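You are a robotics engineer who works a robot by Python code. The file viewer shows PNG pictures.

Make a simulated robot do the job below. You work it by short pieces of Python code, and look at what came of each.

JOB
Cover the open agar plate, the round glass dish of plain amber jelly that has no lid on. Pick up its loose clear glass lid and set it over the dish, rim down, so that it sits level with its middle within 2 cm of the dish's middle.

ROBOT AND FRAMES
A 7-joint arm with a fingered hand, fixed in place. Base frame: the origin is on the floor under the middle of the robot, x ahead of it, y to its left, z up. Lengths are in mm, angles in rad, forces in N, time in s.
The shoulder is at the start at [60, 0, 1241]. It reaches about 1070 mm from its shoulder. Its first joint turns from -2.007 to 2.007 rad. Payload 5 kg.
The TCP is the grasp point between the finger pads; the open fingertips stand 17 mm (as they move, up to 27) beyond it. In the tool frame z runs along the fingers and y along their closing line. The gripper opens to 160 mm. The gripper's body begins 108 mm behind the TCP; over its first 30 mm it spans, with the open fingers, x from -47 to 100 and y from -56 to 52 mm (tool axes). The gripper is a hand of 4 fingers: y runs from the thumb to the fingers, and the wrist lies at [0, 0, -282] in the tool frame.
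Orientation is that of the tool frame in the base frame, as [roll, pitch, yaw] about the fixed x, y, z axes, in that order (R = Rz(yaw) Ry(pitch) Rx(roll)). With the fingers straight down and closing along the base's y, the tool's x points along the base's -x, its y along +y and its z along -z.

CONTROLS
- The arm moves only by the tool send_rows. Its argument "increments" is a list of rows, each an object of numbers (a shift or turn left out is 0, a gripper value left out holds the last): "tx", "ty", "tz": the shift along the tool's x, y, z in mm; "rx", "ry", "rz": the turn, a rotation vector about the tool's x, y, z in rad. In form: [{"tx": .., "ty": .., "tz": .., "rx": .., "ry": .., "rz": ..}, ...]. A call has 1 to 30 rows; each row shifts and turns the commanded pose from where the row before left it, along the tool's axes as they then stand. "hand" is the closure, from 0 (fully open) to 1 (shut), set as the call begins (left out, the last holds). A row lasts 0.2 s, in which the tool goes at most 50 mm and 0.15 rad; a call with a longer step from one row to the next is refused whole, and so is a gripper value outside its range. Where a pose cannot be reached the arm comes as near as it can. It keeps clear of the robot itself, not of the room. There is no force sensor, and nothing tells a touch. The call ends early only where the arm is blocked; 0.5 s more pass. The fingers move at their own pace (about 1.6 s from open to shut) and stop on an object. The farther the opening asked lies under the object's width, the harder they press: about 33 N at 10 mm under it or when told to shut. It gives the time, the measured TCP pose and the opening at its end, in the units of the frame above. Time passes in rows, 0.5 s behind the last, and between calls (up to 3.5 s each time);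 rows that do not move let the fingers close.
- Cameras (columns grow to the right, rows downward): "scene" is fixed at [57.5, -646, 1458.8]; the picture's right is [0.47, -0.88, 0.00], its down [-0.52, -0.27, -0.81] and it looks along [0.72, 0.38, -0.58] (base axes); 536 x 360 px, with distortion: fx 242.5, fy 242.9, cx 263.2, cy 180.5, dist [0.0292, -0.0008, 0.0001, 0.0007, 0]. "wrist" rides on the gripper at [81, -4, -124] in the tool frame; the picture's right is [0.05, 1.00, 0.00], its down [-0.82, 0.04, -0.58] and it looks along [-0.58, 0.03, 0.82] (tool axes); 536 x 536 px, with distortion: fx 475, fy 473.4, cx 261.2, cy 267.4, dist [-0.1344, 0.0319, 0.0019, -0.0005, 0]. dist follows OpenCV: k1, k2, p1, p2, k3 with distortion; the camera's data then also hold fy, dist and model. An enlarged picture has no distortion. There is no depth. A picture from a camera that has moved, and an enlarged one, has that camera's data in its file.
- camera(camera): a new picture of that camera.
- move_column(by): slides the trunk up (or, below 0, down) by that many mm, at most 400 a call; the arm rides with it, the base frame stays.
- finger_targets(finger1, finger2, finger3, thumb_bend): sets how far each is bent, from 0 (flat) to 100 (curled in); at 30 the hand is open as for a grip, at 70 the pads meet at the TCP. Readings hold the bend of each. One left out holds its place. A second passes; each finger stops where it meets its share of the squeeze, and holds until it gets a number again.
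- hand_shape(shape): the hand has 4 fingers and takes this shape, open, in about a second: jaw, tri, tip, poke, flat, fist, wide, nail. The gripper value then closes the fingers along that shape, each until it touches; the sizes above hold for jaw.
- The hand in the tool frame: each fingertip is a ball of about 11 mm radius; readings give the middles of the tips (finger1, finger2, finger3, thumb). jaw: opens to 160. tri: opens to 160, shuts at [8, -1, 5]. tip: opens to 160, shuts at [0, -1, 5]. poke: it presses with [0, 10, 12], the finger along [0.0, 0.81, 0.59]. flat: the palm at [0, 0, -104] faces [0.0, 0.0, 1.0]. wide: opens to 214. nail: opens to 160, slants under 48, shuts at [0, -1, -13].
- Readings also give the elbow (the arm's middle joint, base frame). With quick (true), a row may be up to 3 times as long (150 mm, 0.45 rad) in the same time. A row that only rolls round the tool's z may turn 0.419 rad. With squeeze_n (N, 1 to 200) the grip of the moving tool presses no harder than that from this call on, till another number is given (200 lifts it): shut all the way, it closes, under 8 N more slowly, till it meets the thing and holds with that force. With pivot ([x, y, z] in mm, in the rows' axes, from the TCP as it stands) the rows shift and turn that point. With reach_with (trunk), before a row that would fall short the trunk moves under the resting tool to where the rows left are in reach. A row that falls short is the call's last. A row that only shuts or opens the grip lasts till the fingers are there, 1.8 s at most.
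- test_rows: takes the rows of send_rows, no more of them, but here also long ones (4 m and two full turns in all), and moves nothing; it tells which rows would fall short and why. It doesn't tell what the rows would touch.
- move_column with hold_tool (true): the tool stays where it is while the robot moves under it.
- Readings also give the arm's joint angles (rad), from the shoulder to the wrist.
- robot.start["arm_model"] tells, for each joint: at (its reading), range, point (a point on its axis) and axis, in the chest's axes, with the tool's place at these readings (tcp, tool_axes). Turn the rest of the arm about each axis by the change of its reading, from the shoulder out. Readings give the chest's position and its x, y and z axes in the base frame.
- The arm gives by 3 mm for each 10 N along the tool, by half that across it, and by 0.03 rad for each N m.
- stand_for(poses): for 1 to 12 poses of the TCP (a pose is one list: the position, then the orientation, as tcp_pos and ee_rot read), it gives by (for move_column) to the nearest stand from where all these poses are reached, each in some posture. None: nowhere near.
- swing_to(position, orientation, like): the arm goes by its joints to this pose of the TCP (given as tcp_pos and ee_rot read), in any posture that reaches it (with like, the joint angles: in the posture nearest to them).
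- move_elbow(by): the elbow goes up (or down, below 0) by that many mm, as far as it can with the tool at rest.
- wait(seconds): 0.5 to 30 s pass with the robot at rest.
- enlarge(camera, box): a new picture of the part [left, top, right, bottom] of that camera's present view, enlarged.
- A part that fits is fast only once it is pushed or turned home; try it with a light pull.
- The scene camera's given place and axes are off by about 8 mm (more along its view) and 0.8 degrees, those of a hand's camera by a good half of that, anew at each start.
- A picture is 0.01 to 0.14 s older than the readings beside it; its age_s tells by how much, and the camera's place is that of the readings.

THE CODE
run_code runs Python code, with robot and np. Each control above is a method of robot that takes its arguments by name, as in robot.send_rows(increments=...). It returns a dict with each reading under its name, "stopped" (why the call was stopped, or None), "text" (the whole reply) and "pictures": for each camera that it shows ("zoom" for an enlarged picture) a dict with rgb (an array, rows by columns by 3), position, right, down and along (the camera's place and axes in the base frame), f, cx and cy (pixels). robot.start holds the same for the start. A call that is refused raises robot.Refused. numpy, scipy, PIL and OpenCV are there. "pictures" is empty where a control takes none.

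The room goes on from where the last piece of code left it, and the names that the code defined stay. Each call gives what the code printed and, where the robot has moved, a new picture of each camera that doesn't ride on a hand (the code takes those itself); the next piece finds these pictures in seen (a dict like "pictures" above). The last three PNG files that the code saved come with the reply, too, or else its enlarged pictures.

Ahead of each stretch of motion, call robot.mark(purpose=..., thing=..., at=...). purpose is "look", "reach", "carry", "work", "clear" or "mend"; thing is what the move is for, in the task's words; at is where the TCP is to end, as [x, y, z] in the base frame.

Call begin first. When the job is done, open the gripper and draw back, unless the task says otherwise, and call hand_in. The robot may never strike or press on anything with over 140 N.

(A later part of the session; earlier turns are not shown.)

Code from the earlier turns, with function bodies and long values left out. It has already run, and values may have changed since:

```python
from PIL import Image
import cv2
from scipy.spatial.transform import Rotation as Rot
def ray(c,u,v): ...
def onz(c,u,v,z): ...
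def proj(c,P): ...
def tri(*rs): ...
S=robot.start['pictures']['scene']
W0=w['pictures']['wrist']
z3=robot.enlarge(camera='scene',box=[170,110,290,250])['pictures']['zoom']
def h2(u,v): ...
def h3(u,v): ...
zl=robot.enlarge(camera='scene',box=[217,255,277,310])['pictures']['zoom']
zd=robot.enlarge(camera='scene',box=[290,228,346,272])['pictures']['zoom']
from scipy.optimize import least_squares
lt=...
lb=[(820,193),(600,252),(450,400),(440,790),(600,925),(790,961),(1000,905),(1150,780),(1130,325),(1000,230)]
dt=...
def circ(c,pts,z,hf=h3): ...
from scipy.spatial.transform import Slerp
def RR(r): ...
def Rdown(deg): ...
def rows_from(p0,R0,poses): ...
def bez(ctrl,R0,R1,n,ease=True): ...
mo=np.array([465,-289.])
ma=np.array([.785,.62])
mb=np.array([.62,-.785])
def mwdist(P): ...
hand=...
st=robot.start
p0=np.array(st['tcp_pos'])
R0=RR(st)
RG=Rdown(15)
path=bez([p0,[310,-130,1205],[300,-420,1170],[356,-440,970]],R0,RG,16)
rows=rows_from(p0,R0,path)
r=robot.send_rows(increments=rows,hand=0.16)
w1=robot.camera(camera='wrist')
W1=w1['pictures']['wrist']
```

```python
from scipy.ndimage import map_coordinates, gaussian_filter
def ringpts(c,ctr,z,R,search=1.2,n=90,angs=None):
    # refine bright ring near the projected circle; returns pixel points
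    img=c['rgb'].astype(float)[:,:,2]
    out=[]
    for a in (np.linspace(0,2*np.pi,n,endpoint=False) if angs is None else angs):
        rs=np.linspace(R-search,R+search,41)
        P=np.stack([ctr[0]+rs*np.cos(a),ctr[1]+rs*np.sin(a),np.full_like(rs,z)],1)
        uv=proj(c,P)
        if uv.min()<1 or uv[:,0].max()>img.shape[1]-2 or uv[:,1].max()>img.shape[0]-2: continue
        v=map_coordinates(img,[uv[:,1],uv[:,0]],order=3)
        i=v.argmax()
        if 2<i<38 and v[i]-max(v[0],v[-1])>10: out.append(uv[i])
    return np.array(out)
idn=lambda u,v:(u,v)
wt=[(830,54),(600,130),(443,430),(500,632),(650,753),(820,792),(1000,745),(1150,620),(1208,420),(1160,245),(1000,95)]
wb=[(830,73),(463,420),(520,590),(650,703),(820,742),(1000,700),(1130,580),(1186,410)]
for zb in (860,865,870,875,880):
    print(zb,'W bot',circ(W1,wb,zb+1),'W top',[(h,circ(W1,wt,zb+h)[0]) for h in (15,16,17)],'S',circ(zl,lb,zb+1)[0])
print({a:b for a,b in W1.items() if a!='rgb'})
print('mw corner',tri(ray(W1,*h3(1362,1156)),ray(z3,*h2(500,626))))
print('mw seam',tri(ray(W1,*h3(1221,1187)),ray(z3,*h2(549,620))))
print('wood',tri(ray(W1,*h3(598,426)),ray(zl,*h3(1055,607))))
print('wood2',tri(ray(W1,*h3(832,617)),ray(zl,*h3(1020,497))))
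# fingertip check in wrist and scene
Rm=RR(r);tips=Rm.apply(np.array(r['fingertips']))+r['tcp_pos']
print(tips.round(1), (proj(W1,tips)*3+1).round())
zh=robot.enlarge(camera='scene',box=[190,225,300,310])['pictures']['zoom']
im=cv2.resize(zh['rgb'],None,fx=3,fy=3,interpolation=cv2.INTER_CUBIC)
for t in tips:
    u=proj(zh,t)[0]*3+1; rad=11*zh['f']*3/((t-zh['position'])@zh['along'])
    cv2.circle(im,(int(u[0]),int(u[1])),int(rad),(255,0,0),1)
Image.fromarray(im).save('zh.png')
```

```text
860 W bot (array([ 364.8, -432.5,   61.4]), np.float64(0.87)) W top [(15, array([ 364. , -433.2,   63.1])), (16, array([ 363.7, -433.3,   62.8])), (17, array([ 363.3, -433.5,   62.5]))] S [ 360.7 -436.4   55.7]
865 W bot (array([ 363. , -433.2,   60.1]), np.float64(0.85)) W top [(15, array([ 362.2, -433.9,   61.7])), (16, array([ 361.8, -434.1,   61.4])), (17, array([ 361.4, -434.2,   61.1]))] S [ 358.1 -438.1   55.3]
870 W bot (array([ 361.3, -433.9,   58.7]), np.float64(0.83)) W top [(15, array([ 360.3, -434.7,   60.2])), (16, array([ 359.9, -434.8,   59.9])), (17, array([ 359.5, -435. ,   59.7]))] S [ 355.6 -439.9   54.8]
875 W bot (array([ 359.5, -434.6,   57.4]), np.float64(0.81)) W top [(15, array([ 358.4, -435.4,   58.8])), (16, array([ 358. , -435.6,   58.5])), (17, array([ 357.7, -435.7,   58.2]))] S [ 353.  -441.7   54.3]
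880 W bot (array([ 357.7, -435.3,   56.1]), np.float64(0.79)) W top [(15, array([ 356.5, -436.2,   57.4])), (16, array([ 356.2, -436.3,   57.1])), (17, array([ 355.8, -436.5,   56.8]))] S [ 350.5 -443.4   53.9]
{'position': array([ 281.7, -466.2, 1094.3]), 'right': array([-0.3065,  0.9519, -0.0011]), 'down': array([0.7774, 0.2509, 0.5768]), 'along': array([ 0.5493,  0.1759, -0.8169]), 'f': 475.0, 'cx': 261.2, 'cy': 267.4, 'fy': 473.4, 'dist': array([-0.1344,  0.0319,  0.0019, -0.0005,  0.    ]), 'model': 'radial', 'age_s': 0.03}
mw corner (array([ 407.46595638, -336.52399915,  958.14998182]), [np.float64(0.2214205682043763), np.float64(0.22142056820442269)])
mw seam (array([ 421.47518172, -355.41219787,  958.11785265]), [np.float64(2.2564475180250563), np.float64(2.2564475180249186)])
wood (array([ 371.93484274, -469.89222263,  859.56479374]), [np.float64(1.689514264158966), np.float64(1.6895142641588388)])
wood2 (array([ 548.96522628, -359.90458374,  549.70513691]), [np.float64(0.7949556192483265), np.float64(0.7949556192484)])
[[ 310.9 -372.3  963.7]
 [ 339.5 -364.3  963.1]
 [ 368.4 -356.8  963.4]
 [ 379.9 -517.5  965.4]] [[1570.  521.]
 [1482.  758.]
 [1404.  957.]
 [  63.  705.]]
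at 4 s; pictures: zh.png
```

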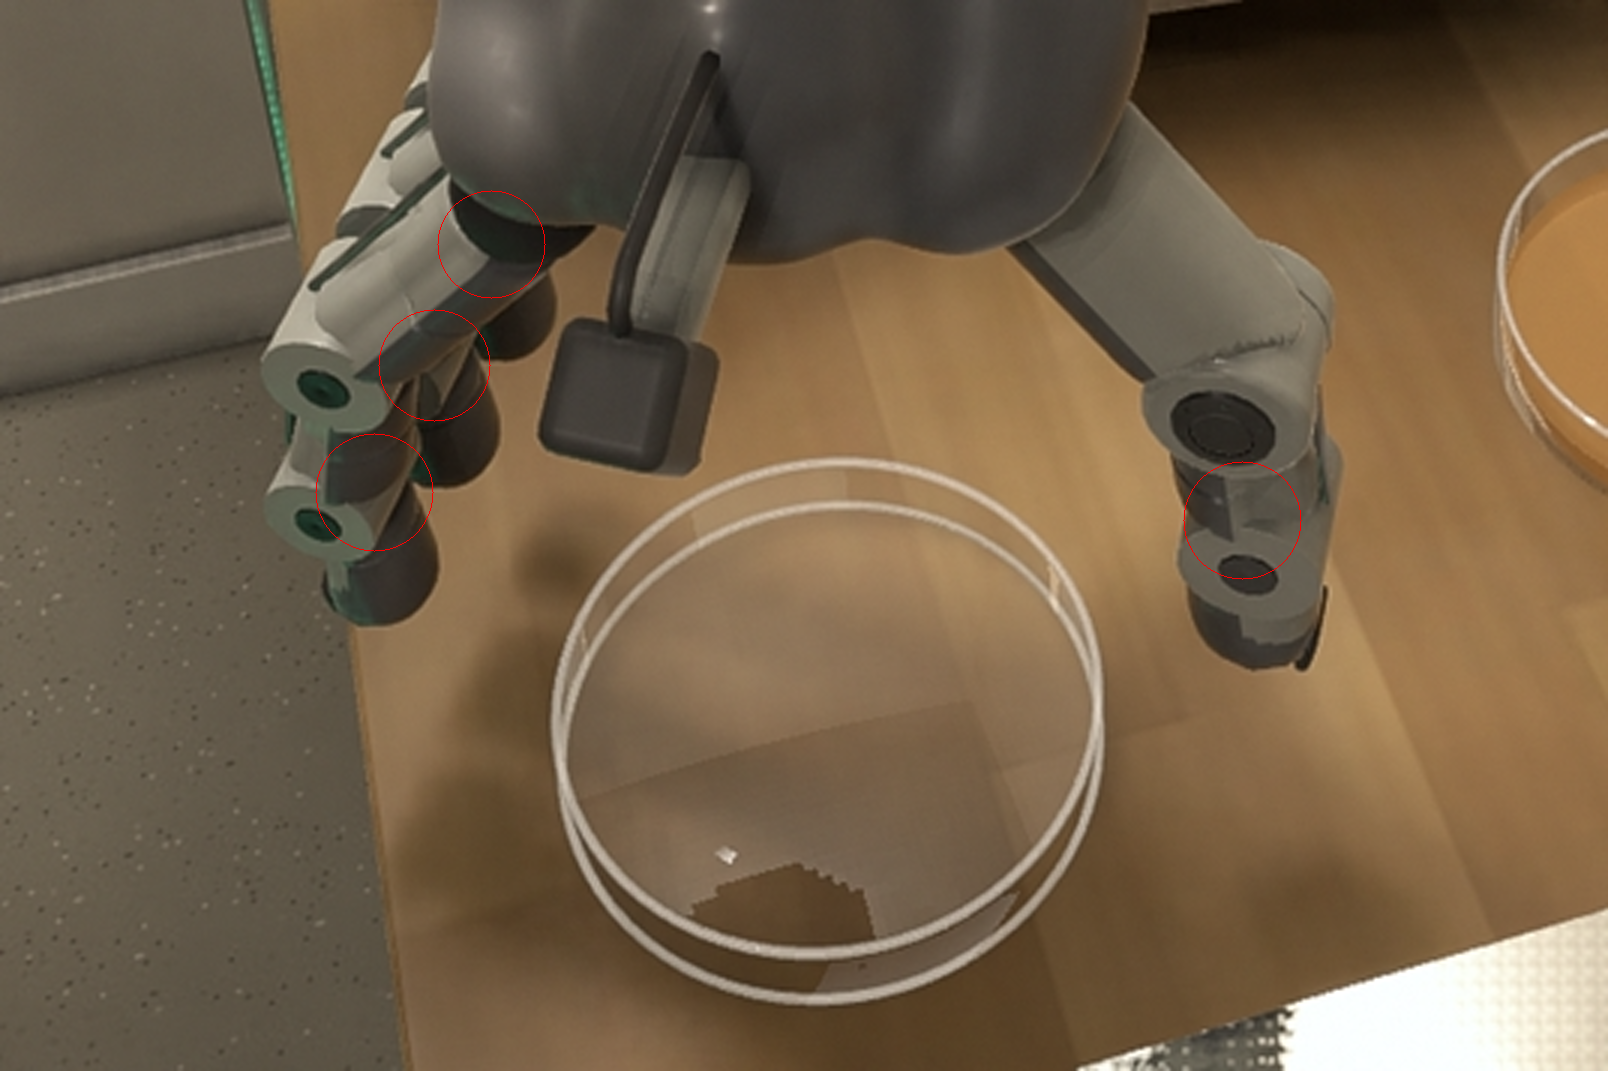

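```python
r1=r
zf=robot.enlarge(camera='scene',box=[196,240,250,284])['pictures']['zoom']
zt=robot.enlarge(camera='scene',box=[250,248,304,284])['pictures']['zoom']
for n,z in (('zf',zf),('zt',zt)):
    Image.fromarray(z['rgb']).resize((1608,1071),Image.BICUBIC).save(n+'.png')
Image.fromarray(z3['rgb'][:130,:195]).resize((1560,1040),Image.BICUBIC).save('z3c.png')
```

```text
at 4 s; pictures: zf.png, zt.png, z3c.png
```

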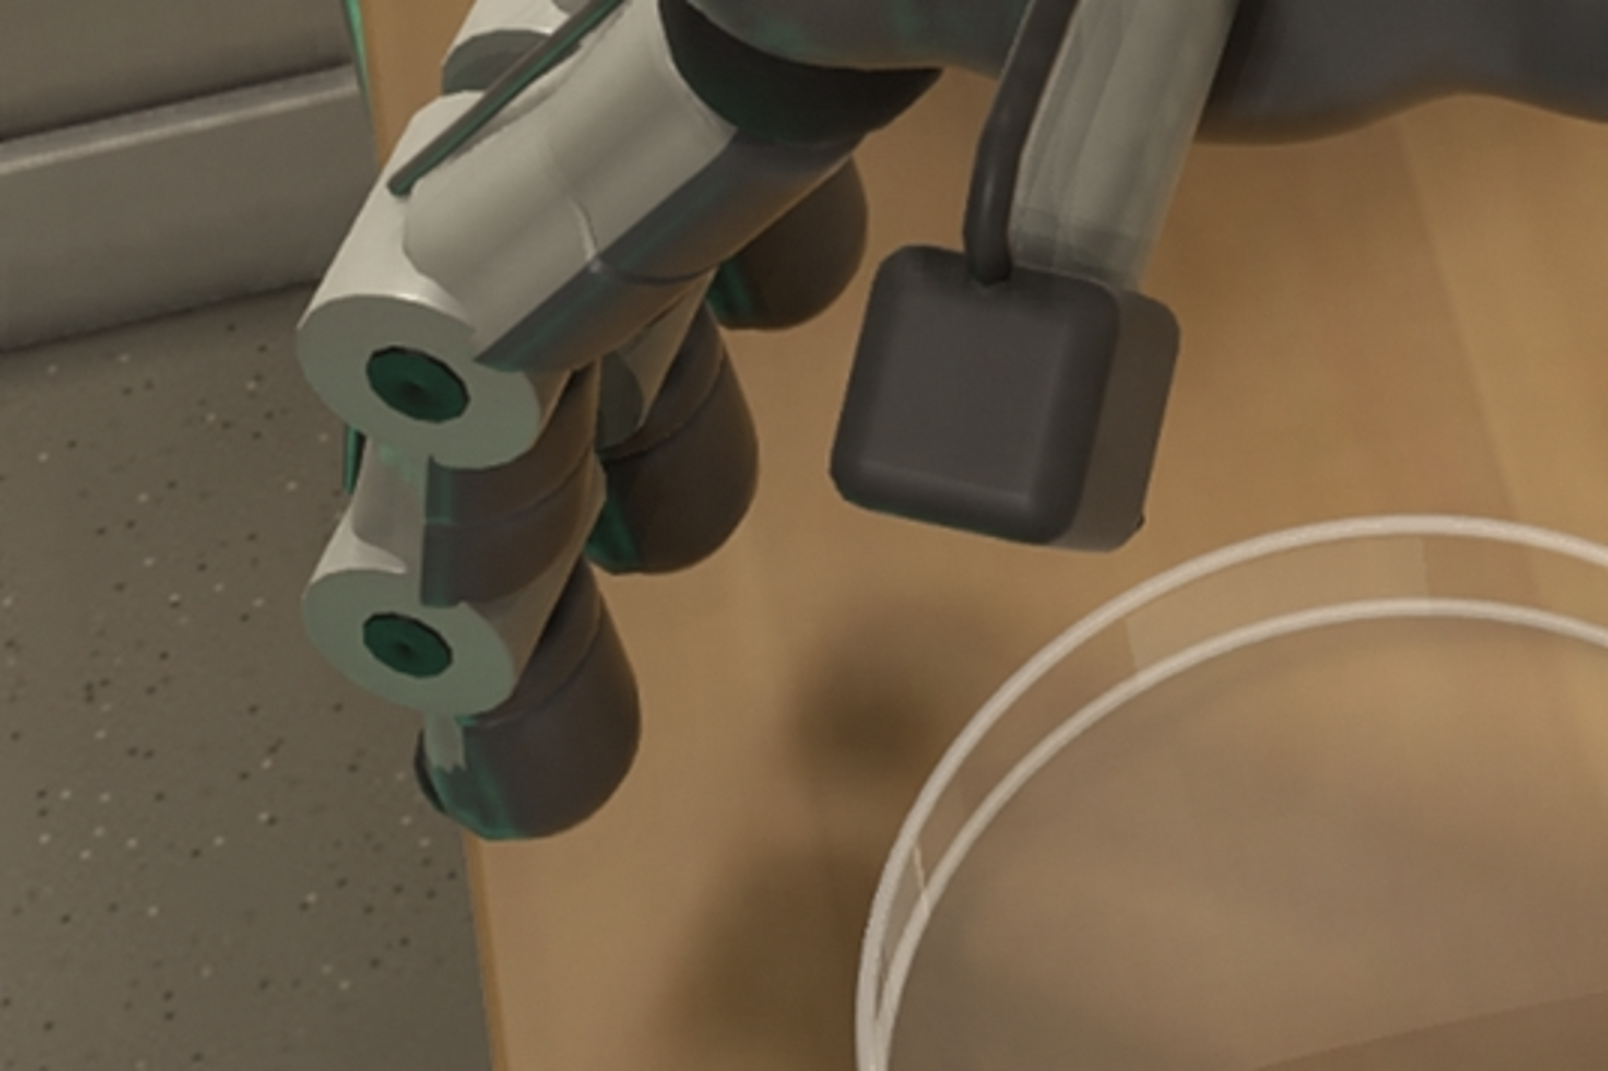

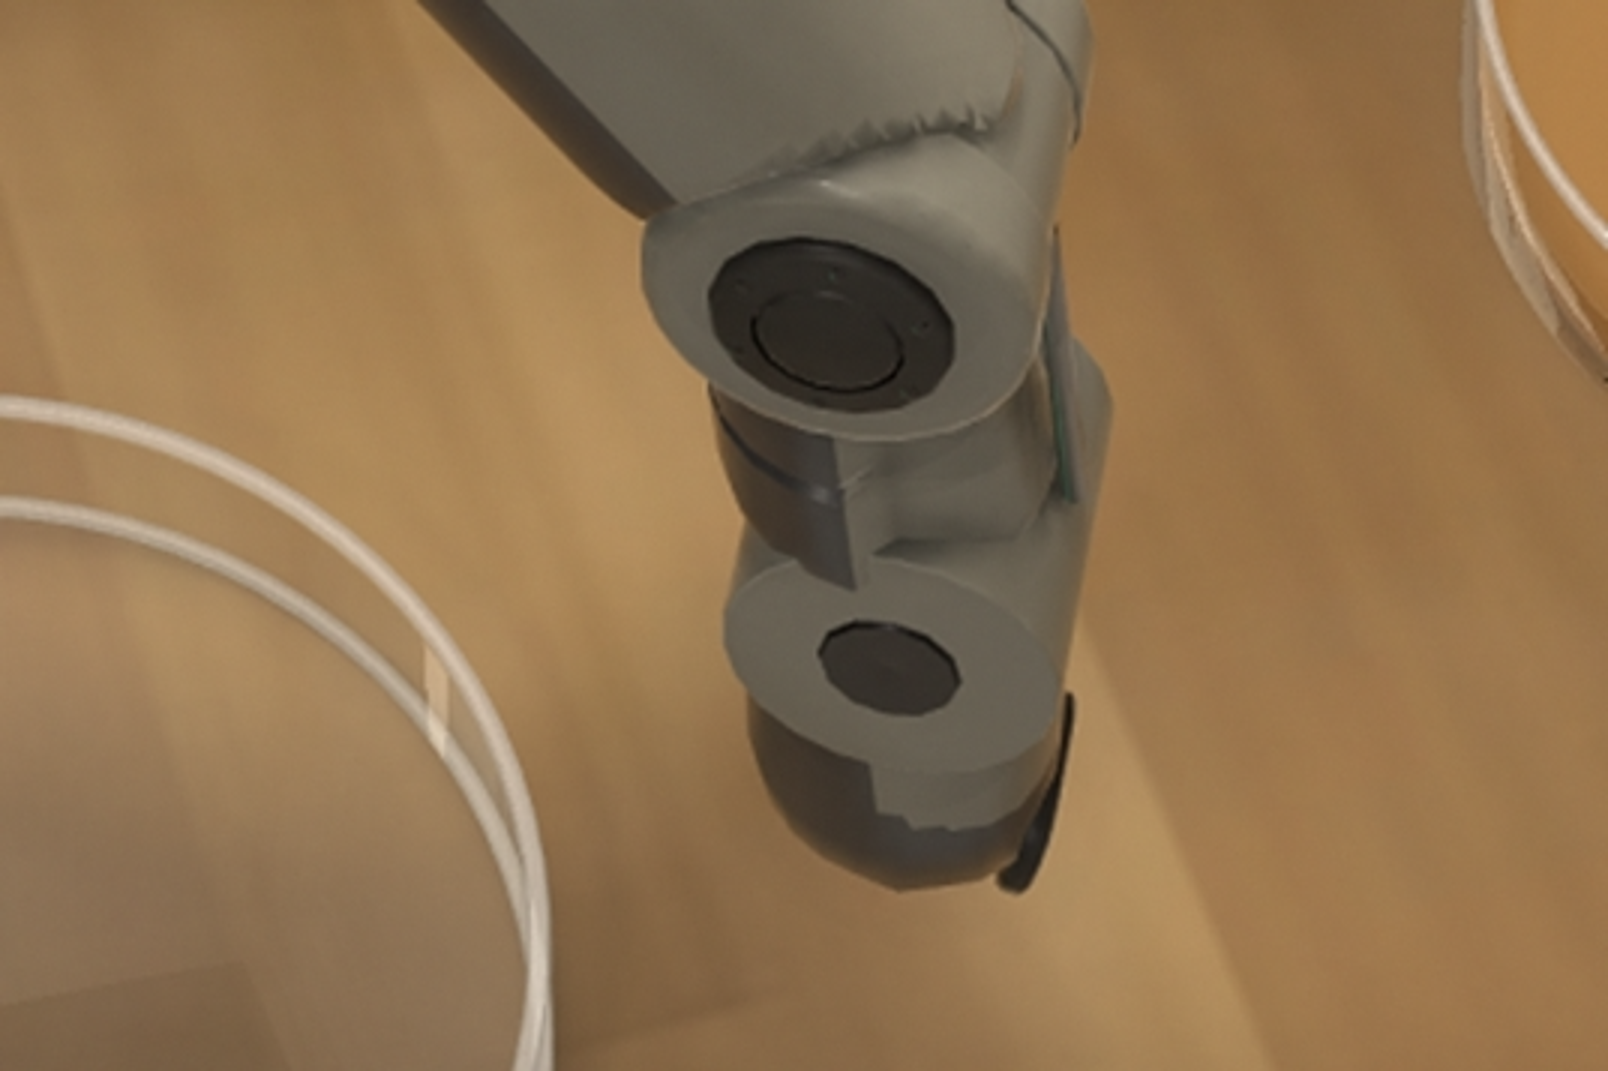

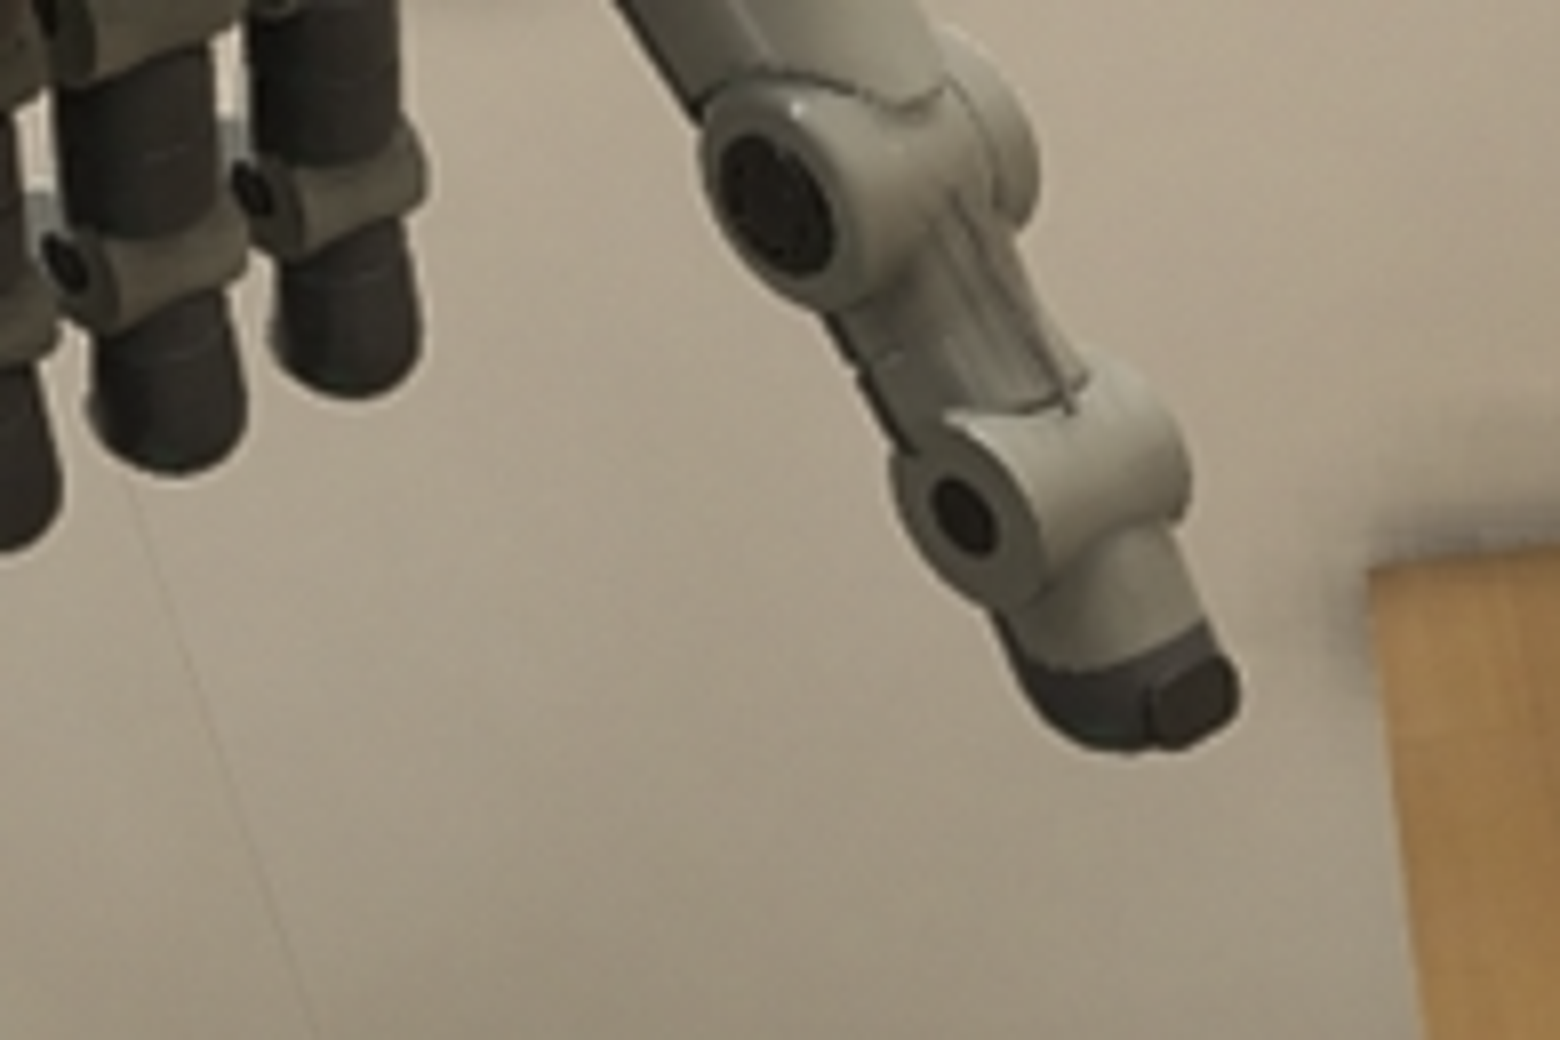

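```python
def h8(u,v): return (u+.5)/8-.5,(v+.5)/8-.5
def adj(c,x,Rt=None):
    # x: shift, rotvec. scene: base axes; wrist: tool axes (Rt)
    t=np.array(x[:3]);rv=np.array(x[3:6])
    if Rt is not None: t=Rt.apply(t);rv=Rt.apply(rv)
    Q=Rot.from_rotvec(rv);d=dict(c);d['position']=np.array(c['position'])+t
    for k in('right','down','along'):d[k]=Q.apply(c[k])
    return d
def rays(c,pts,hf):
    return np.array([ray(c,*hf(*p))[1] for p in pts])
class Ob:
    def __init__(s,c,pts,hf,pose=None):
        s.o=np.array(c['position'],float);s.d=rays(c,pts,hf);s.pose=pose
    def get(s,x):
        if s.pose is None: t=x[0:3];rv=x[3:6]
        else:
            Rt=RR(s.pose);t=Rt.apply(x[6:9]);rv=Rt.apply(x[9:12])
        return s.o+t,Rot.from_rotvec(rv).apply(s.d)
    def plane(s,x,z):
        o,d=s.get(x);return (o+d*((z-o[2])/d[:,2])[:,None])[:,:2]
def tipsof(r): return RR(r).apply(np.array(r['fingertips']))+r['tcp_pos']
T0=tipsof(st);T1=tipsof(r1)
sil=[(Ob(zf,[(640,712),(625,765),(590,808),(545,835)],h3),T1[0],0,1),
(Ob(zf,[(759,462),(745,515),(710,555),(660,573)],h3),T1[1],0,1),
(Ob(zf,[(867,215),(855,268),(822,310),(770,329)],h3),T1[2],0,1),
(Ob(zt,[(748,715),(765,780),(810,842),(860,875)],h3),T1[3],1,1),
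(Ob(z3,[(424,325),(405,380),(355,400),(300,378)],h8),T0[2],0,0),
(Ob(z3,[(247,400),(228,455),(178,476),(120,453)],h8),T0[1],0,0),
(Ob(z3,[(63,485),(45,535),(5,553)],h8),T0[0],0,0),
(Ob(z3,[(1025,690),(1065,735),(1125,755)],h8),T0[3],1,0),
(Ob(W1,[(218,670),(200,615),(160,577),(100,560),(205,735)],h3,r1),T1[3],1,None),
(Ob(W1,[(1390,730),(1405,685),(1445,652),(1490,641),(1402,775)],h3,r1),T1[1],0,None),
(Ob(W1,[(1322,930),(1335,890),(1370,860),(1415,850),(1332,970)],h3,r1),T1[2],0,None),
(Ob(W1,[(1466,495),(1485,440),(1530,400),(1585,387),(1482,550)],h3,r1),T1[0],0,None),
(Ob(W0,[(943,620),(955,588),(990,570)],h2,st),T0[2],0,None),
(Ob(W0,[(992,490),(1008,452),(1050,433)],h2,st),T0[1],0,None),
(Ob(W0,[(75,445),(55,398),(10,374)],h2,st),T0[3],1,None)]
oLt=[Ob(zl,lt,h3),Ob(W1,wt,h3,r1)];oLb=[Ob(zl,lb,h3),Ob(W1,wb,h3,r1)]
oD=[Ob(zd,dt,h3),Ob(W1,[(88,1010),(140,1060),(175,1120),(188,1170),(175,1215),(148,1240)],h3,r1)]
pairs_plane=[(Ob(W1,[(598,426)],h3,r1),Ob(zl,[(1055,607)],h3)),(Ob(W0,[(446,389)],h2,st),Ob(z3,[(429,427)],h2))]
pairs=[(Ob(W1,[(1362,1156)],h3,r1),Ob(z3,[(500,626)],h2)),(Ob(W1,[(1221,1187)],h3,r1),Ob(z3,[(549,620)],h2)),
(Ob(W0,[(562,335)],h2,st),Ob(z3,[(378,480)],h2)),(Ob(W0,[(443,210)],h2,st),Ob(z3,[(388,558)],h2))]
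# x: 0-5 scene, 6-11 wrist, 12 zb, 13,14 lid xy, 15 R, 16 h, 17,18 dish xy, 19 Rd, 20 hd, 21,22 tip radii, 23-25 pose0 err
def res(x,verbose=False):
    o=[x[0:3]/10,x[3:6]/0.014,x[6:9]/5,x[9:12]/0.008,[(x[20]-20)/2,(x[21]-11)/.7,(x[22]-13)/.7],x[23:26]/1.5]
    for ob,T,k,ps in sil:
        oo,d=ob.get(x);TT=T+(x[23:26] if ps==0 else 0)
        e=np.linalg.norm(np.cross(TT-oo,d),axis=1)-x[21+k];o.append(e/0.8)
        if verbose:print('sil',e.round(1))
    for obs,z,c,R in((oLt,x[12]+x[16],x[13:15],x[15]),(oLb,x[12]+.8,x[13:15],x[15]),(oD,x[12]+x[20],x[17:19],x[19])):
        for ob in obs:
            e=np.linalg.norm(ob.plane(x,z)-c,axis=1)-R;o.append(e/0.3)
            if verbose:print('ring',e.round(1))
    for (a,b),sg in zip(pairs_plane,(1,3)):
        e=(a.plane(x,x[12])-b.plane(x,x[12]))[0];o.append(e/sg)
        if verbose:print('pp',e.round(1))
    for a,b in pairs:
        (o1,d1),(o2,d2)=a.get(x),b.get(x);n=np.cross(d1[0],d2[0]);e=(o1-o2)@n/np.linalg.norm(n);o.append([e/1.5])
        if verbose:print('pair',round(e,1),tri((o1,d1[0]),(o2,d2[0]))[0].round())
    return np.concatenate(o)
x0=np.r_[np.zeros(12),885,356,-438,53,16,535,-570,50,20,11,13,0,0,0]
f=least_squares(res,x0,x_scale='jac');X=f.x;res(X,True)
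sd=np.sqrt(np.diag(np.linalg.inv(f.jac.T@f.jac)))
np.set_printoptions(suppress=True,linewidth=150)
for n,s in dict(scene_t=slice(0,3),scene_r=slice(3,6),wr_t=slice(6,9),wr_r=slice(9,12),zb=slice(12,13),lid=slice(13,17),dish=slice(17,21),tips=slice(21,23),p0=slice(23,26)).items():print(n,X[s].round(4),sd[s].round(3))
```

```text
sil [-0.2 -0.1  0.1  0.7]
sil [0.3 0.5 0.6 0.2]
sil [0.1 0.2 0.4 0.1]
sil [ 0.  -0.1 -0.2 -0.1]
sil [-0.4  0.4  0.8  0. ]
sil [-0.6 -0.6 -0.4 -1.1]
sil [-0.1  0.3 -0.1]
sil [-0.6 -0.1  0.6]
sil [ 0.4  0.4  0.3 -0.   0.5]
sil [ 0.4  0.6  0.5  0.5 -0.1]
sil [0.6 0.7 0.5 0.5 0.2]
sil [ 0.3  0.6  0.9  1.1 -0.3]
sil [-1.1 -1.3 -1.1]
sil [-1.1 -2.1 -2.1]
sil [ 0.9 -0.2 -1.5]
ring [ 0.3 -0.1 -0.9 -0.1  0.2 -0.3 -0.8 -0.3 -0.4 -0.4  0.3  0.2]
ring [ 1.3  0.4 -0.5  0.5 -0.   0.1 -0.9 -0.1 -0.2  0.2  0.9]
ring [ 0.2  0.5 -0.1  0.8  0.6  0.2  0.2  0.6 -0.3 -0.1]
ring [-2.6 -0.2  0.2  0.3 -0.1  0.3 -0.   0.1]
ring [ 0.2 -0.2  0.2 -0.1  0.1 -0.2 -0.1 -0.1  0.3 -0.   0.1 -0.2 -0.1 -0. ]
ring [ 0.3  0.  -0.5  0.2  0.3 -0.2]
pp [-0.1 -0.3]
pp [-1.7  4.6]
pair -1.0 [ 447. -299.  918.]
pair -0.2 [ 465. -321.  917.]
pair -0.0 [589. -66. 826.]
pair -1.6 [ 523. -132.  829.]
scene_t [ 9.7664  0.1244 -0.3368] [1.904 1.618 2.604]
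scene_r [ 0.0099 -0.0046  0.0116] [0.003 0.003 0.002]
wr_t [-1.5371  0.2316 -4.25  ] [0.628 0.973 0.872]
wr_r [0.0133 0.0049 0.0024] [0.004 0.003 0.003]
zb [901.2122] [1.251]
lid [ 351.6769 -440.8035   52.1234   14.974 ] [0.538 0.49  0.248 0.226]
dish [ 523.7307 -562.5951   48.3599   18.9736] [1.637 0.749 0.277 0.86 ]
tips [10.691  13.0939] [0.328 0.406]
p0 [ 1.0826 -0.8655  0.2149] [1.07  1.287 1.106]
at 4 s; pictures: none, as the robot has not moved
```

```python
wz=robot.enlarge(camera='wrist',box=[135,5,415,285])['pictures']['zoom']
wt=[(830,73),(443,430),(500,632),(650,753),(820,792),(1000,745),(1150,620),(1208,420)]
wb=[(830,54),(463,420),(520,590),(650,703),(820,742),(1000,700),(1130,580),(1186,410)]
oLt=[Ob(zl,lt,h3),Ob(W1,wt,h3,r1)];oLb=[Ob(zl,lb,h3),Ob(W1,wb,h3,r1)]
X=least_squares(res,X,x_scale='jac').x
def sep_angles(c,ctr,za,zb_,R,minsep):
    out=[]
    for a in np.linspace(0,2*np.pi,48,endpoint=False):
        P=np.array([ctr[0]+R*np.cos(a),ctr[1]+R*np.sin(a),za]);o=c['position'];Q=o+(P-o)*(zb_-o[2])/(za-o[2])
        if abs(np.linalg.norm(Q[:2]-ctr)-R)>minsep: out.append(a)
    return out
for it in range(2):
    cs=adj(zl,X[:6]);cw=adj(wz,X[6:12],RR(r1));cd=adj(zd,X[:6])
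    zt_,zb_=X[12]+X[16],X[12]+.8
    oLt=[Ob(c0,ringpts(c,X[13:15],zt_,X[15],1.4,angs=sep_angles(c,X[13:15],zt_,zb_,X[15],2.6)),idn,ps) for c0,c,ps in((zl,cs,None),(wz,cw,r1))]
    oLb=[Ob(c0,ringpts(c,X[13:15],zb_,X[15],1.4,angs=sep_angles(c,X[13:15],zb_,zt_,X[15],2.6)),idn,ps) for c0,c,ps in((zl,cs,None),(wz,cw,r1))]
    oD[0]=Ob(zd,ringpts(cd,X[17:19],X[12]+X[20],X[19],1.6,n=36),idn)
    f=least_squares(res,X,x_scale='jac');X=f.x
res(X,True)
sd=np.sqrt(np.diag(np.linalg.inv(f.jac.T@f.jac)))
for n,s in dict(scene_t=slice(0,3),scene_r=slice(3,6),wr_t=slice(6,9),wr_r=slice(9,12),zb=slice(12,13),lid=slice(13,17),dish=slice(17,21),tips=slice(21,23),p0=slice(23,26)).items():print(n,X[s].round(4),sd[s].round(3))
cs=adj(S,X[:6])
for n,p in dict(mw_front_low=(672,697),mw_back_low=(1018,651)).items(): print(n,onz(cs,*h3(*p),X[12]+14))
for n,p in dict(foil1=(709,955),foil2=(1112,834),wall1=(1030,622),wall2=(1430,1075)).items(): print(n,onz(cs,*h3(*p),X[12]))
```

```text
sil [-0.1  0.   0.3  0.8]
sil [0.4 0.7 0.7 0.4]
sil [0.3 0.3 0.5 0.2]
sil [-0.2 -0.3 -0.3 -0.2]
sil [-0.3  0.4  0.8  0. ]
sil [-0.5 -0.6 -0.4 -1. ]
sil [-0.1  0.3 -0. ]
sil [-0.6 -0.2  0.4]
sil [0.4 0.6 0.5 0.1 0.4]
sil [ 0.4  0.5  0.4  0.5 -0.1]
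sil [0.5 0.5 0.3 0.4 0.2]
sil [ 0.2  0.5  0.9  1.1 -0.3]
sil [-1.2 -1.5 -1.3]
sil [-1.2 -2.2 -2.1]
sil [ 1.  -0.  -1.3]
ring [-0.1 -0.   0.1  0.1  0.2  0.   0.1 -0.  -0.  -0.1 -0.  -0.3 -0.1 -0.2 -0.1 -0.3 -0.2 -0.2 -0.2 -0.2 -0.2 -0.3 -0.3 -0.2 -0.3 -0.3 -0.2 -0.3 -0.2
 -0.3 -0.3 -0.2 -0.1 -0.1 -0.1 -0.1 -0.1]
ring [ 0.1 -0.1  0.1 -0.1 -0.1 -0.1 -0.  -0.1 -0.1 -0.1 -0.1 -0.1 -0.1 -0.2 -0.3 -0.2 -0.2  0.2 -0.1 -0.1 -0.2  0.   0.1  0.   0.1 -0.2 -0.1 -0.1 -0.1]
ring [ 0.1  0.1 -0.   0.1  0.1  0.1  0.1  0.   0.1  0.   0.1  0.1  0.   0.1  0.2  0.4  0.2  0.1  0.1  0.3  0.3  0.2  0.3  0.2  0.2  0.2  0.3  0.3  0.3
  0.2  0.1  0.1  0.4 -0.   0.1 -0.2  0.1  0.   0.1]
ring [ 0.1  0.1 -0.1  0.1 -0.  -0.  -0.   0.1  0.1  0.1  0.1  0.1  0.1  0.2  0.3 -0.1  0.  -0.1  0.1  0.1  0.2  0.1  0.1  0.1  0.1  0.1  0.1]
ring [-0.   0.1  0.  -0.1 -0.2 -0.  -0.  -0.1 -0.  -0.1  0.1  0.2  0.1  0.   0.  -0.  -0.1 -0.1  0.  -0.  -0.1  0.2 -0.1 -0.1  0.1  0.   0.1 -0.2 -0.1
 -0.1 -0.1  0.1  0.1  0.   0.2  0. ]
ring [ 0.3  0.  -0.6  0.1  0.3 -0.1]
pp [-0.3 -0.5]
pp [-2.1  3.2]
pair -0.9 [ 445. -301.  922.]
pair 0.2 [ 463. -322.  920.]
pair 0.3 [591. -65. 825.]
pair -1.3 [ 525. -131.  828.]
scene_t [8.4445 0.3612 0.1786] [1.505 1.312 2.13 ]
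scene_r [ 0.0094 -0.0057  0.0102] [0.002 0.002 0.002]
wr_t [-0.8866  0.0103 -3.8204] [0.627 0.896 0.853]
wr_r [0.0103 0.0004 0.003 ] [0.004 0.003 0.003]
zb [898.9236] [1.22]
lid [ 352.99   -439.8738   52.4632   15.2021] [0.562 0.49  0.226 0.128]
dish [ 525.0185 -562.8919   48.5847   20.3936] [1.439 0.661 0.24  0.782]
tips [10.6036 13.2107] [0.322 0.392]
p0 [ 1.3324 -0.8636  0.5139] [1.06  1.283 1.092]
mw_front_low [ 453.53993521 -295.94965065  912.92357963]
mw_back_low [ 682.94806417 -583.21736745  912.92357963]
foil1 [ 270.8233234  -461.90877497  898.92357963]
foil2 [ 515.5770733  -706.2194434   898.92357963]
wall1 [ 752.95704633 -581.59102766  898.92357963]
wall2 [ 435.25061978 -908.1936071   898.92357963]
at 4 s; pictures: 024_zoom.png
```

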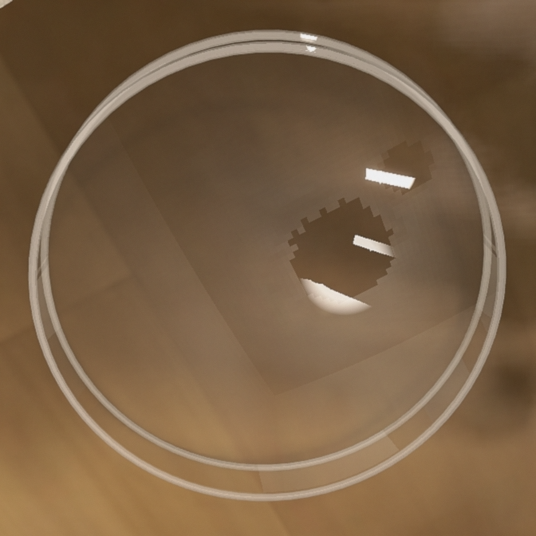

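```python
pc=np.array(r['tcp_pos']);G=np.array([353.,-440,917.3])
poses=[(pc+(G-pc)*np.array([a,a,b]),RG) for a,b in((.45,.25),(.85,.58),(1,.83),(1,.95),(1,1))]
robot.mark(purpose='reach',thing='clear glass lid',at=G.tolist())
r=robot.send_rows(increments=rows_from(pc,RG,poses));r2=r
print(r['text'])
W2=robot.camera(camera='wrist')['pictures']['wrist']
Image.fromarray(W2['rgb']).resize((1608,1608),Image.BICUBIC).save('w2.png')
zg=robot.enlarge(camera='scene',box=[200,248,296,312])['pictures']['zoom']
Image.fromarray(zg['rgb']).resize((1608,1071),Image.BICUBIC).save('zg.png')
```

```text
clock: 5.0
tcp_pos: [352.9, -442.5, 918.8]
ee_rot: [-3.139, 0.0, -2.88]
gripper_width: 132.4
shape: jaw
bend: [36.0, 36.0, 36.0, 37.0]
fingertips: [[29.9, 77.9, 5.7], [0.2, 78.2, 6.3], [-29.7, 78.0, 6.0], [0.8, -80.2, 4.0]]
joint angles: [1.166, 0.724, 0.223, 1.859, -0.443, 0.682, -2.78]
elbow: [178.7, -259.7, 1503.8]
joints allow a turn about the tool's z of: [6.283, -0.524]
trunk travel left (down, up): [-850.0, 140.0]
chest position: [-0.4, 0.3, 1240.3]
chest axes: [[1.0, 0.0, 0.0], [0.0, 1.0, 0.0002], [0.0, -0.0002, 1.0]]
at 5 s; pictures: scene, w2.png, zg.png
```

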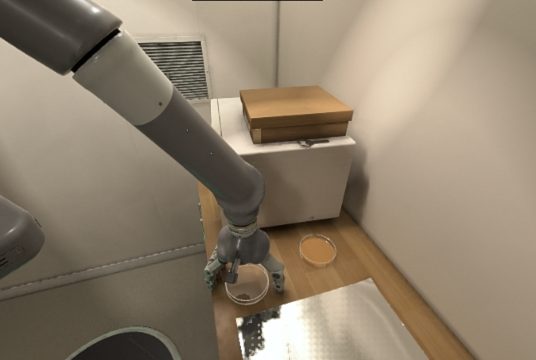

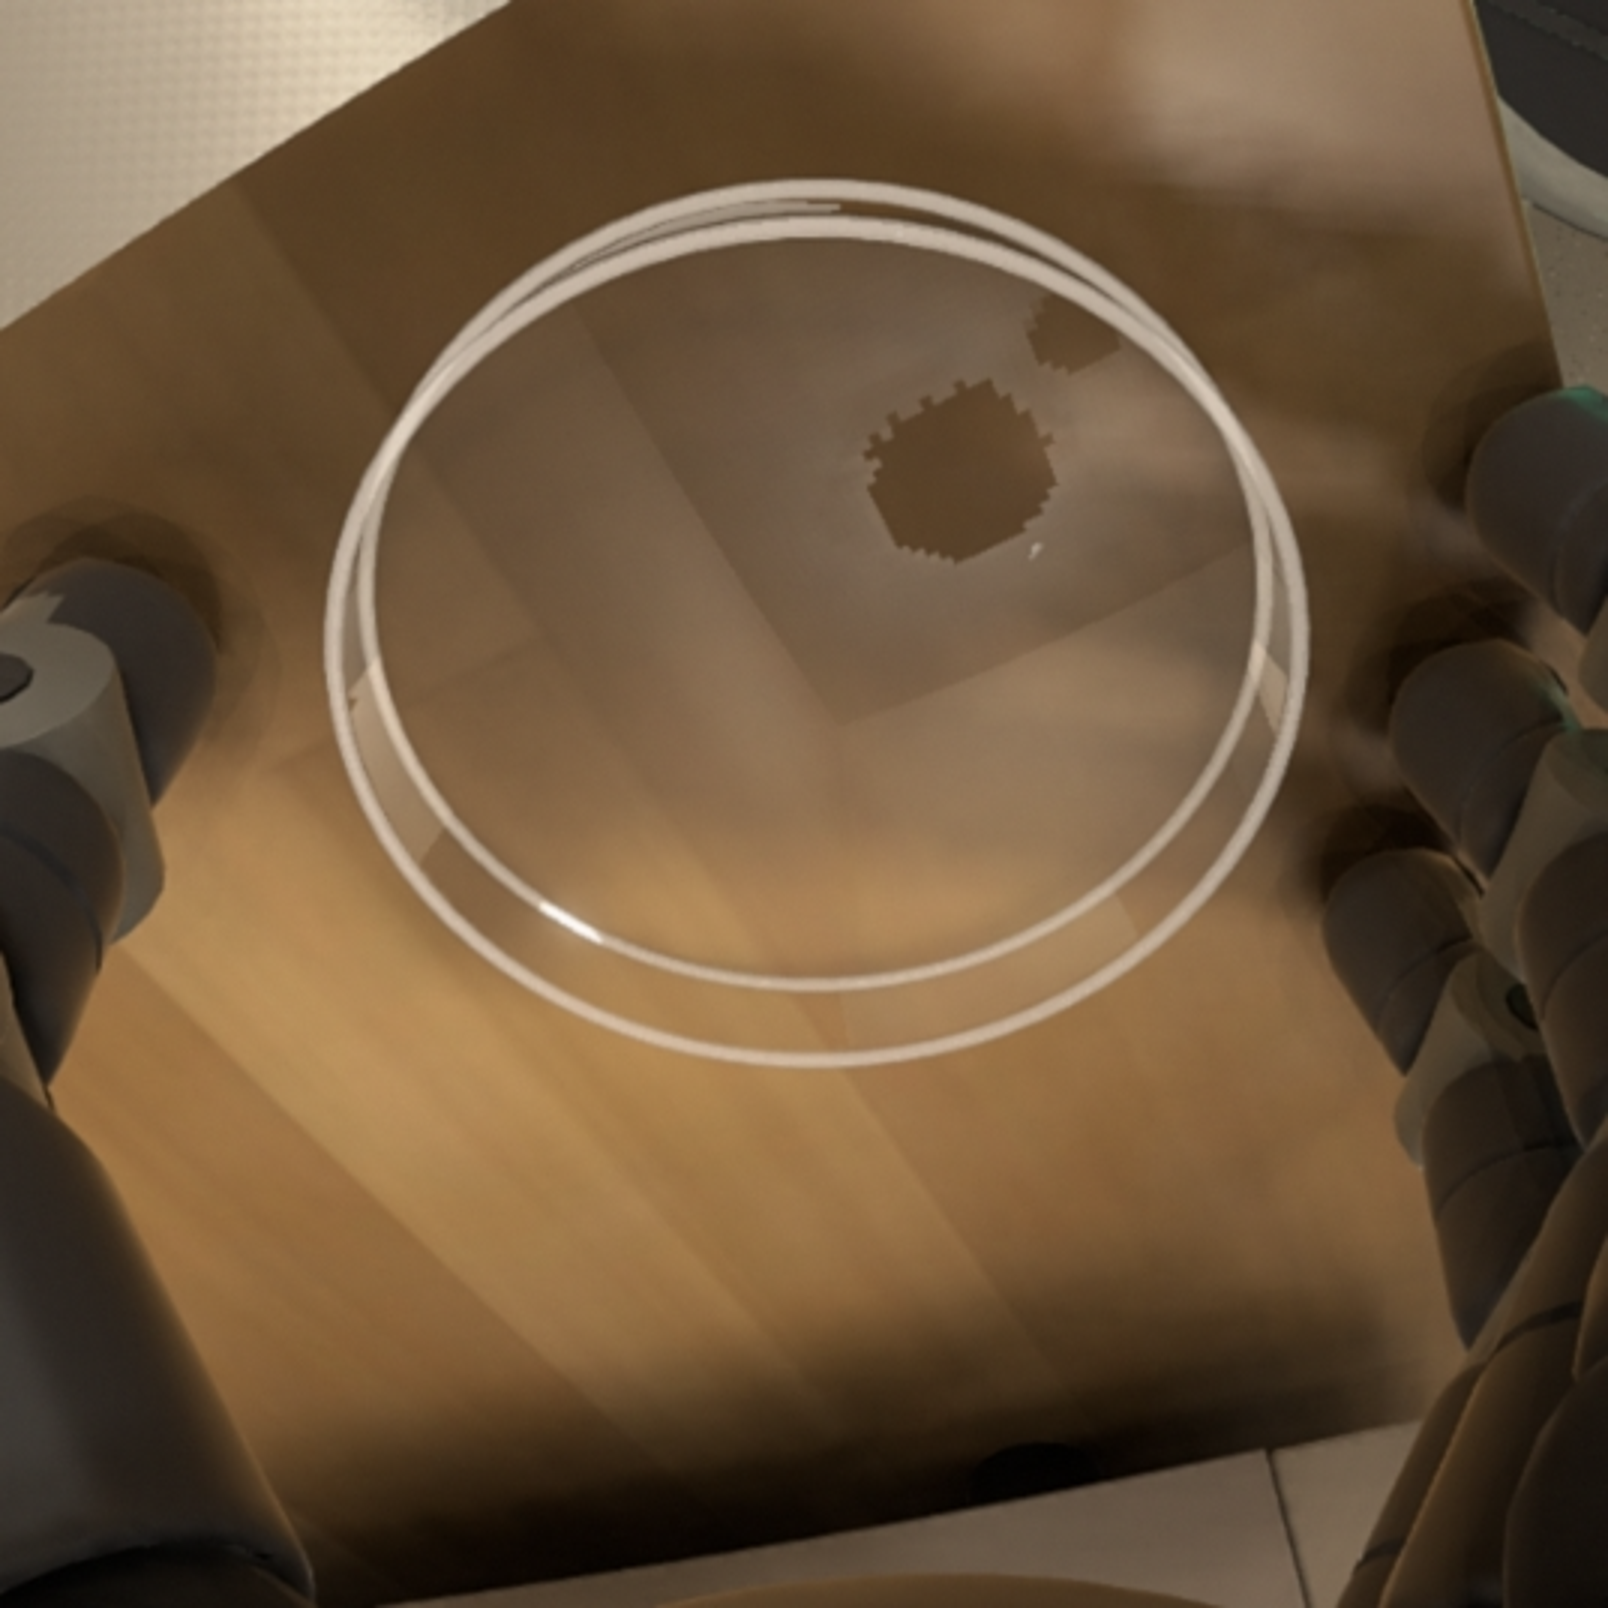

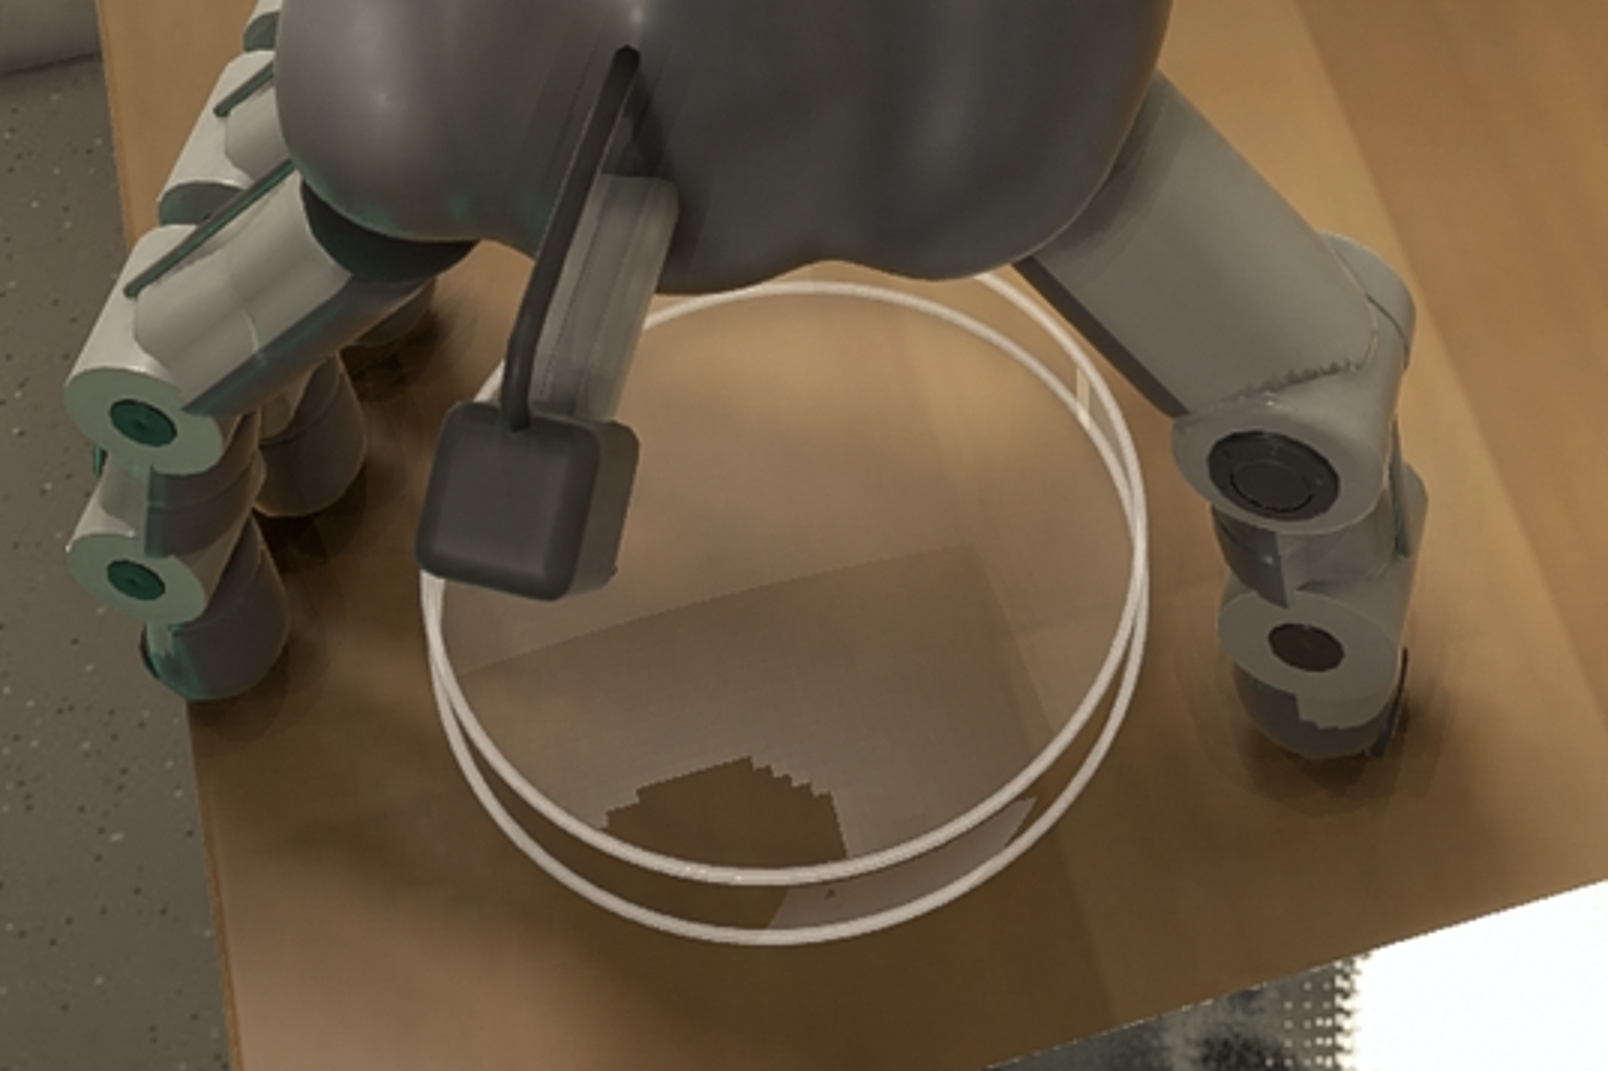

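```python
def toolcam(c,r):
    # camera in the tool frame, corrected
    Rt=RR(r);d=dict(c)
    d['position']=np.array([81.,-4,-124])*0+Wt['position'];
    for k in('right','down','along'):d[k]=Wt[k]
    return d
Rt=RR(r1);Wt={k:Rt.inv().apply(W1[k]) for k in('right','down','along')};Wt['position']=Rt.inv().apply(W1['position']-r1['tcp_pos'])
print(Wt)
for Wx,rx in((W0,st),(W2,r2)):
    print(RR(rx).inv().apply(Wx['position']-rx['tcp_pos']),RR(rx).inv().apply(Wx['along']))
Wt=adj(Wt,X[6:12]);print(Wt)
def fitlid(c,top,bot,hf=idn,R=None,h=None,tilt=False):
    R=R or X[15];h=h or X[16]-.8
    o=c['position'];dt_=rays(c,top,hf);db_=rays(c,bot,hf) if len(bot) else None
    def e(x):
        n=np.array([x[3],x[4],1]) if tilt else np.array([0,0,1.]);n=n/np.linalg.norm(n);out=[]
        for d,off in((dt_,0),(db_,h)):
            if d is None:continue
            C=x[:3]+n*off;P=o+d*(((C-o)@n)/(d@n))[:,None];out.append(np.linalg.norm(P-C,axis=1)-R)
        return np.concatenate(out)
    f=least_squares(e,[0,0,3,0,0] if tilt else [0,0,3]);return f.x.round(3),np.abs(f.fun).max().round(2)
c2=toolcam(W2,r2)
top=[(820,227),(333,650),(420,875),(600,1018),(820,1060),(1100,965),(1250,810),(1300,640)]
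bot=[(820,188),(366,600),(440,833),(600,940),(820,985),(1100,893),(1230,730),(1265,590)]
L,e=fitlid(c2,top,bot,h3);print(L,e)
def refine(c,L):
    a=sep_angles(c,L[:2],L[2],L[2]+14.4,X[15],2.6);b=sep_angles(c,L[:2],L[2]+14.4,L[2],X[15],2.6)
    tp=ringpts(c,L[:2],L[2],X[15],1.5,angs=a);bt=ringpts(c,L[:2],L[2]+14.4,X[15],1.5,angs=b)
    return tp,bt
tp,bt=refine(c2,L);print(len(tp),len(bt),fitlid(c2,tp,bt),fitlid(c2,tp,bt,tilt=True))
```

```text
{'right': array([0.0498929 , 0.99878301, 0.00050807]), 'down': array([-0.81583991,  0.04097168, -0.57682438]), 'along': array([-0.57610358,  0.02834029,  0.81688335]), 'position': array([  82.36713306,   -5.35184221, -124.89685015])}
[  80.09193515   -5.20200154 -125.59693907] [-0.57535038  0.03210068  0.81718112]
[  81.56695038   -4.15691807 -123.88963895] [-0.57706425  0.03085372  0.81612275]
{'right': array([0.04686768, 0.99887127, 0.01080201]), 'down': array([-0.81619597,  0.04445015, -0.57606261]), 'along': array([-0.57585284,  0.01815772,  0.81734981]), 'position': array([  81.48051299,   -5.34153215, -128.71725873])}
[ 0.019 -0.09   3.39 ] 2.01
36 32 (array([0.179, 0.367, 3.052]), np.float64(0.4)) (array([ 0.192,  0.414,  3.124, -0.002, -0.001]), np.float64(0.4))
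at 5 s; pictures: none, as the robot has not moved
```

```python
robot.mark(purpose='reach',thing='clear glass lid',at=G.tolist())
r=robot.send_rows(increments=[{'tz':0.6},{},{},{}],hand=1.0,squeeze_n=10);r3=r
print(r['text'])
W3=robot.camera(camera='wrist')['pictures']['wrist']
Image.fromarray(W3['rgb']).resize((1072,1072),Image.BICUBIC).save('w3.png')
c3=toolcam(W3,r3);tp,bt=refine(c3,np.array([0.2,0.4,2.5]));print(len(tp),len(bt),fitlid(c3,tp,bt),fitlid(c3,tp,bt,tilt=True))
zg=robot.enlarge(camera='scene',box=[200,248,296,312])['pictures']['zoom']
Image.fromarray(zg['rgb']).resize((1072,714),Image.BICUBIC).save('zg.png')
```

```text
clock: 7.5
tcp_pos: [350.5, -442.6, 918.8]
ee_rot: [-3.141, 0.0, -2.88]
gripper_width: 91.4
shape: jaw
bend: [50.0, 46.0, 49.0, 46.0]
fingertips: [[30.1, 49.5, 5.9], [-0.1, 59.3, 5.7], [-29.5, 52.3, 6.5], [-0.2, -65.5, 4.1]]
joint angles: [1.168, 0.724, 0.223, 1.855, -0.443, 0.688, -2.784]
elbow: [181.2, -258.2, 1504.5]
joints allow a turn about the tool's z of: [6.283, -0.524]
trunk travel left (down, up): [-850.0, 140.0]
chest position: [-0.3, 0.4, 1240.3]
chest axes: [[1.0, 0.0, 0.0], [0.0, 1.0, 0.0002], [0.0, -0.0002, 1.0]]
7 9 (array([-0.268,  0.353,  2.867]), np.float64(0.69)) (array([-0.089,  0.89 ,  2.811, -0.004, -0.02 ]), np.float64(0.7))
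at 8 s; pictures: scene, w3.png, zg.png
```

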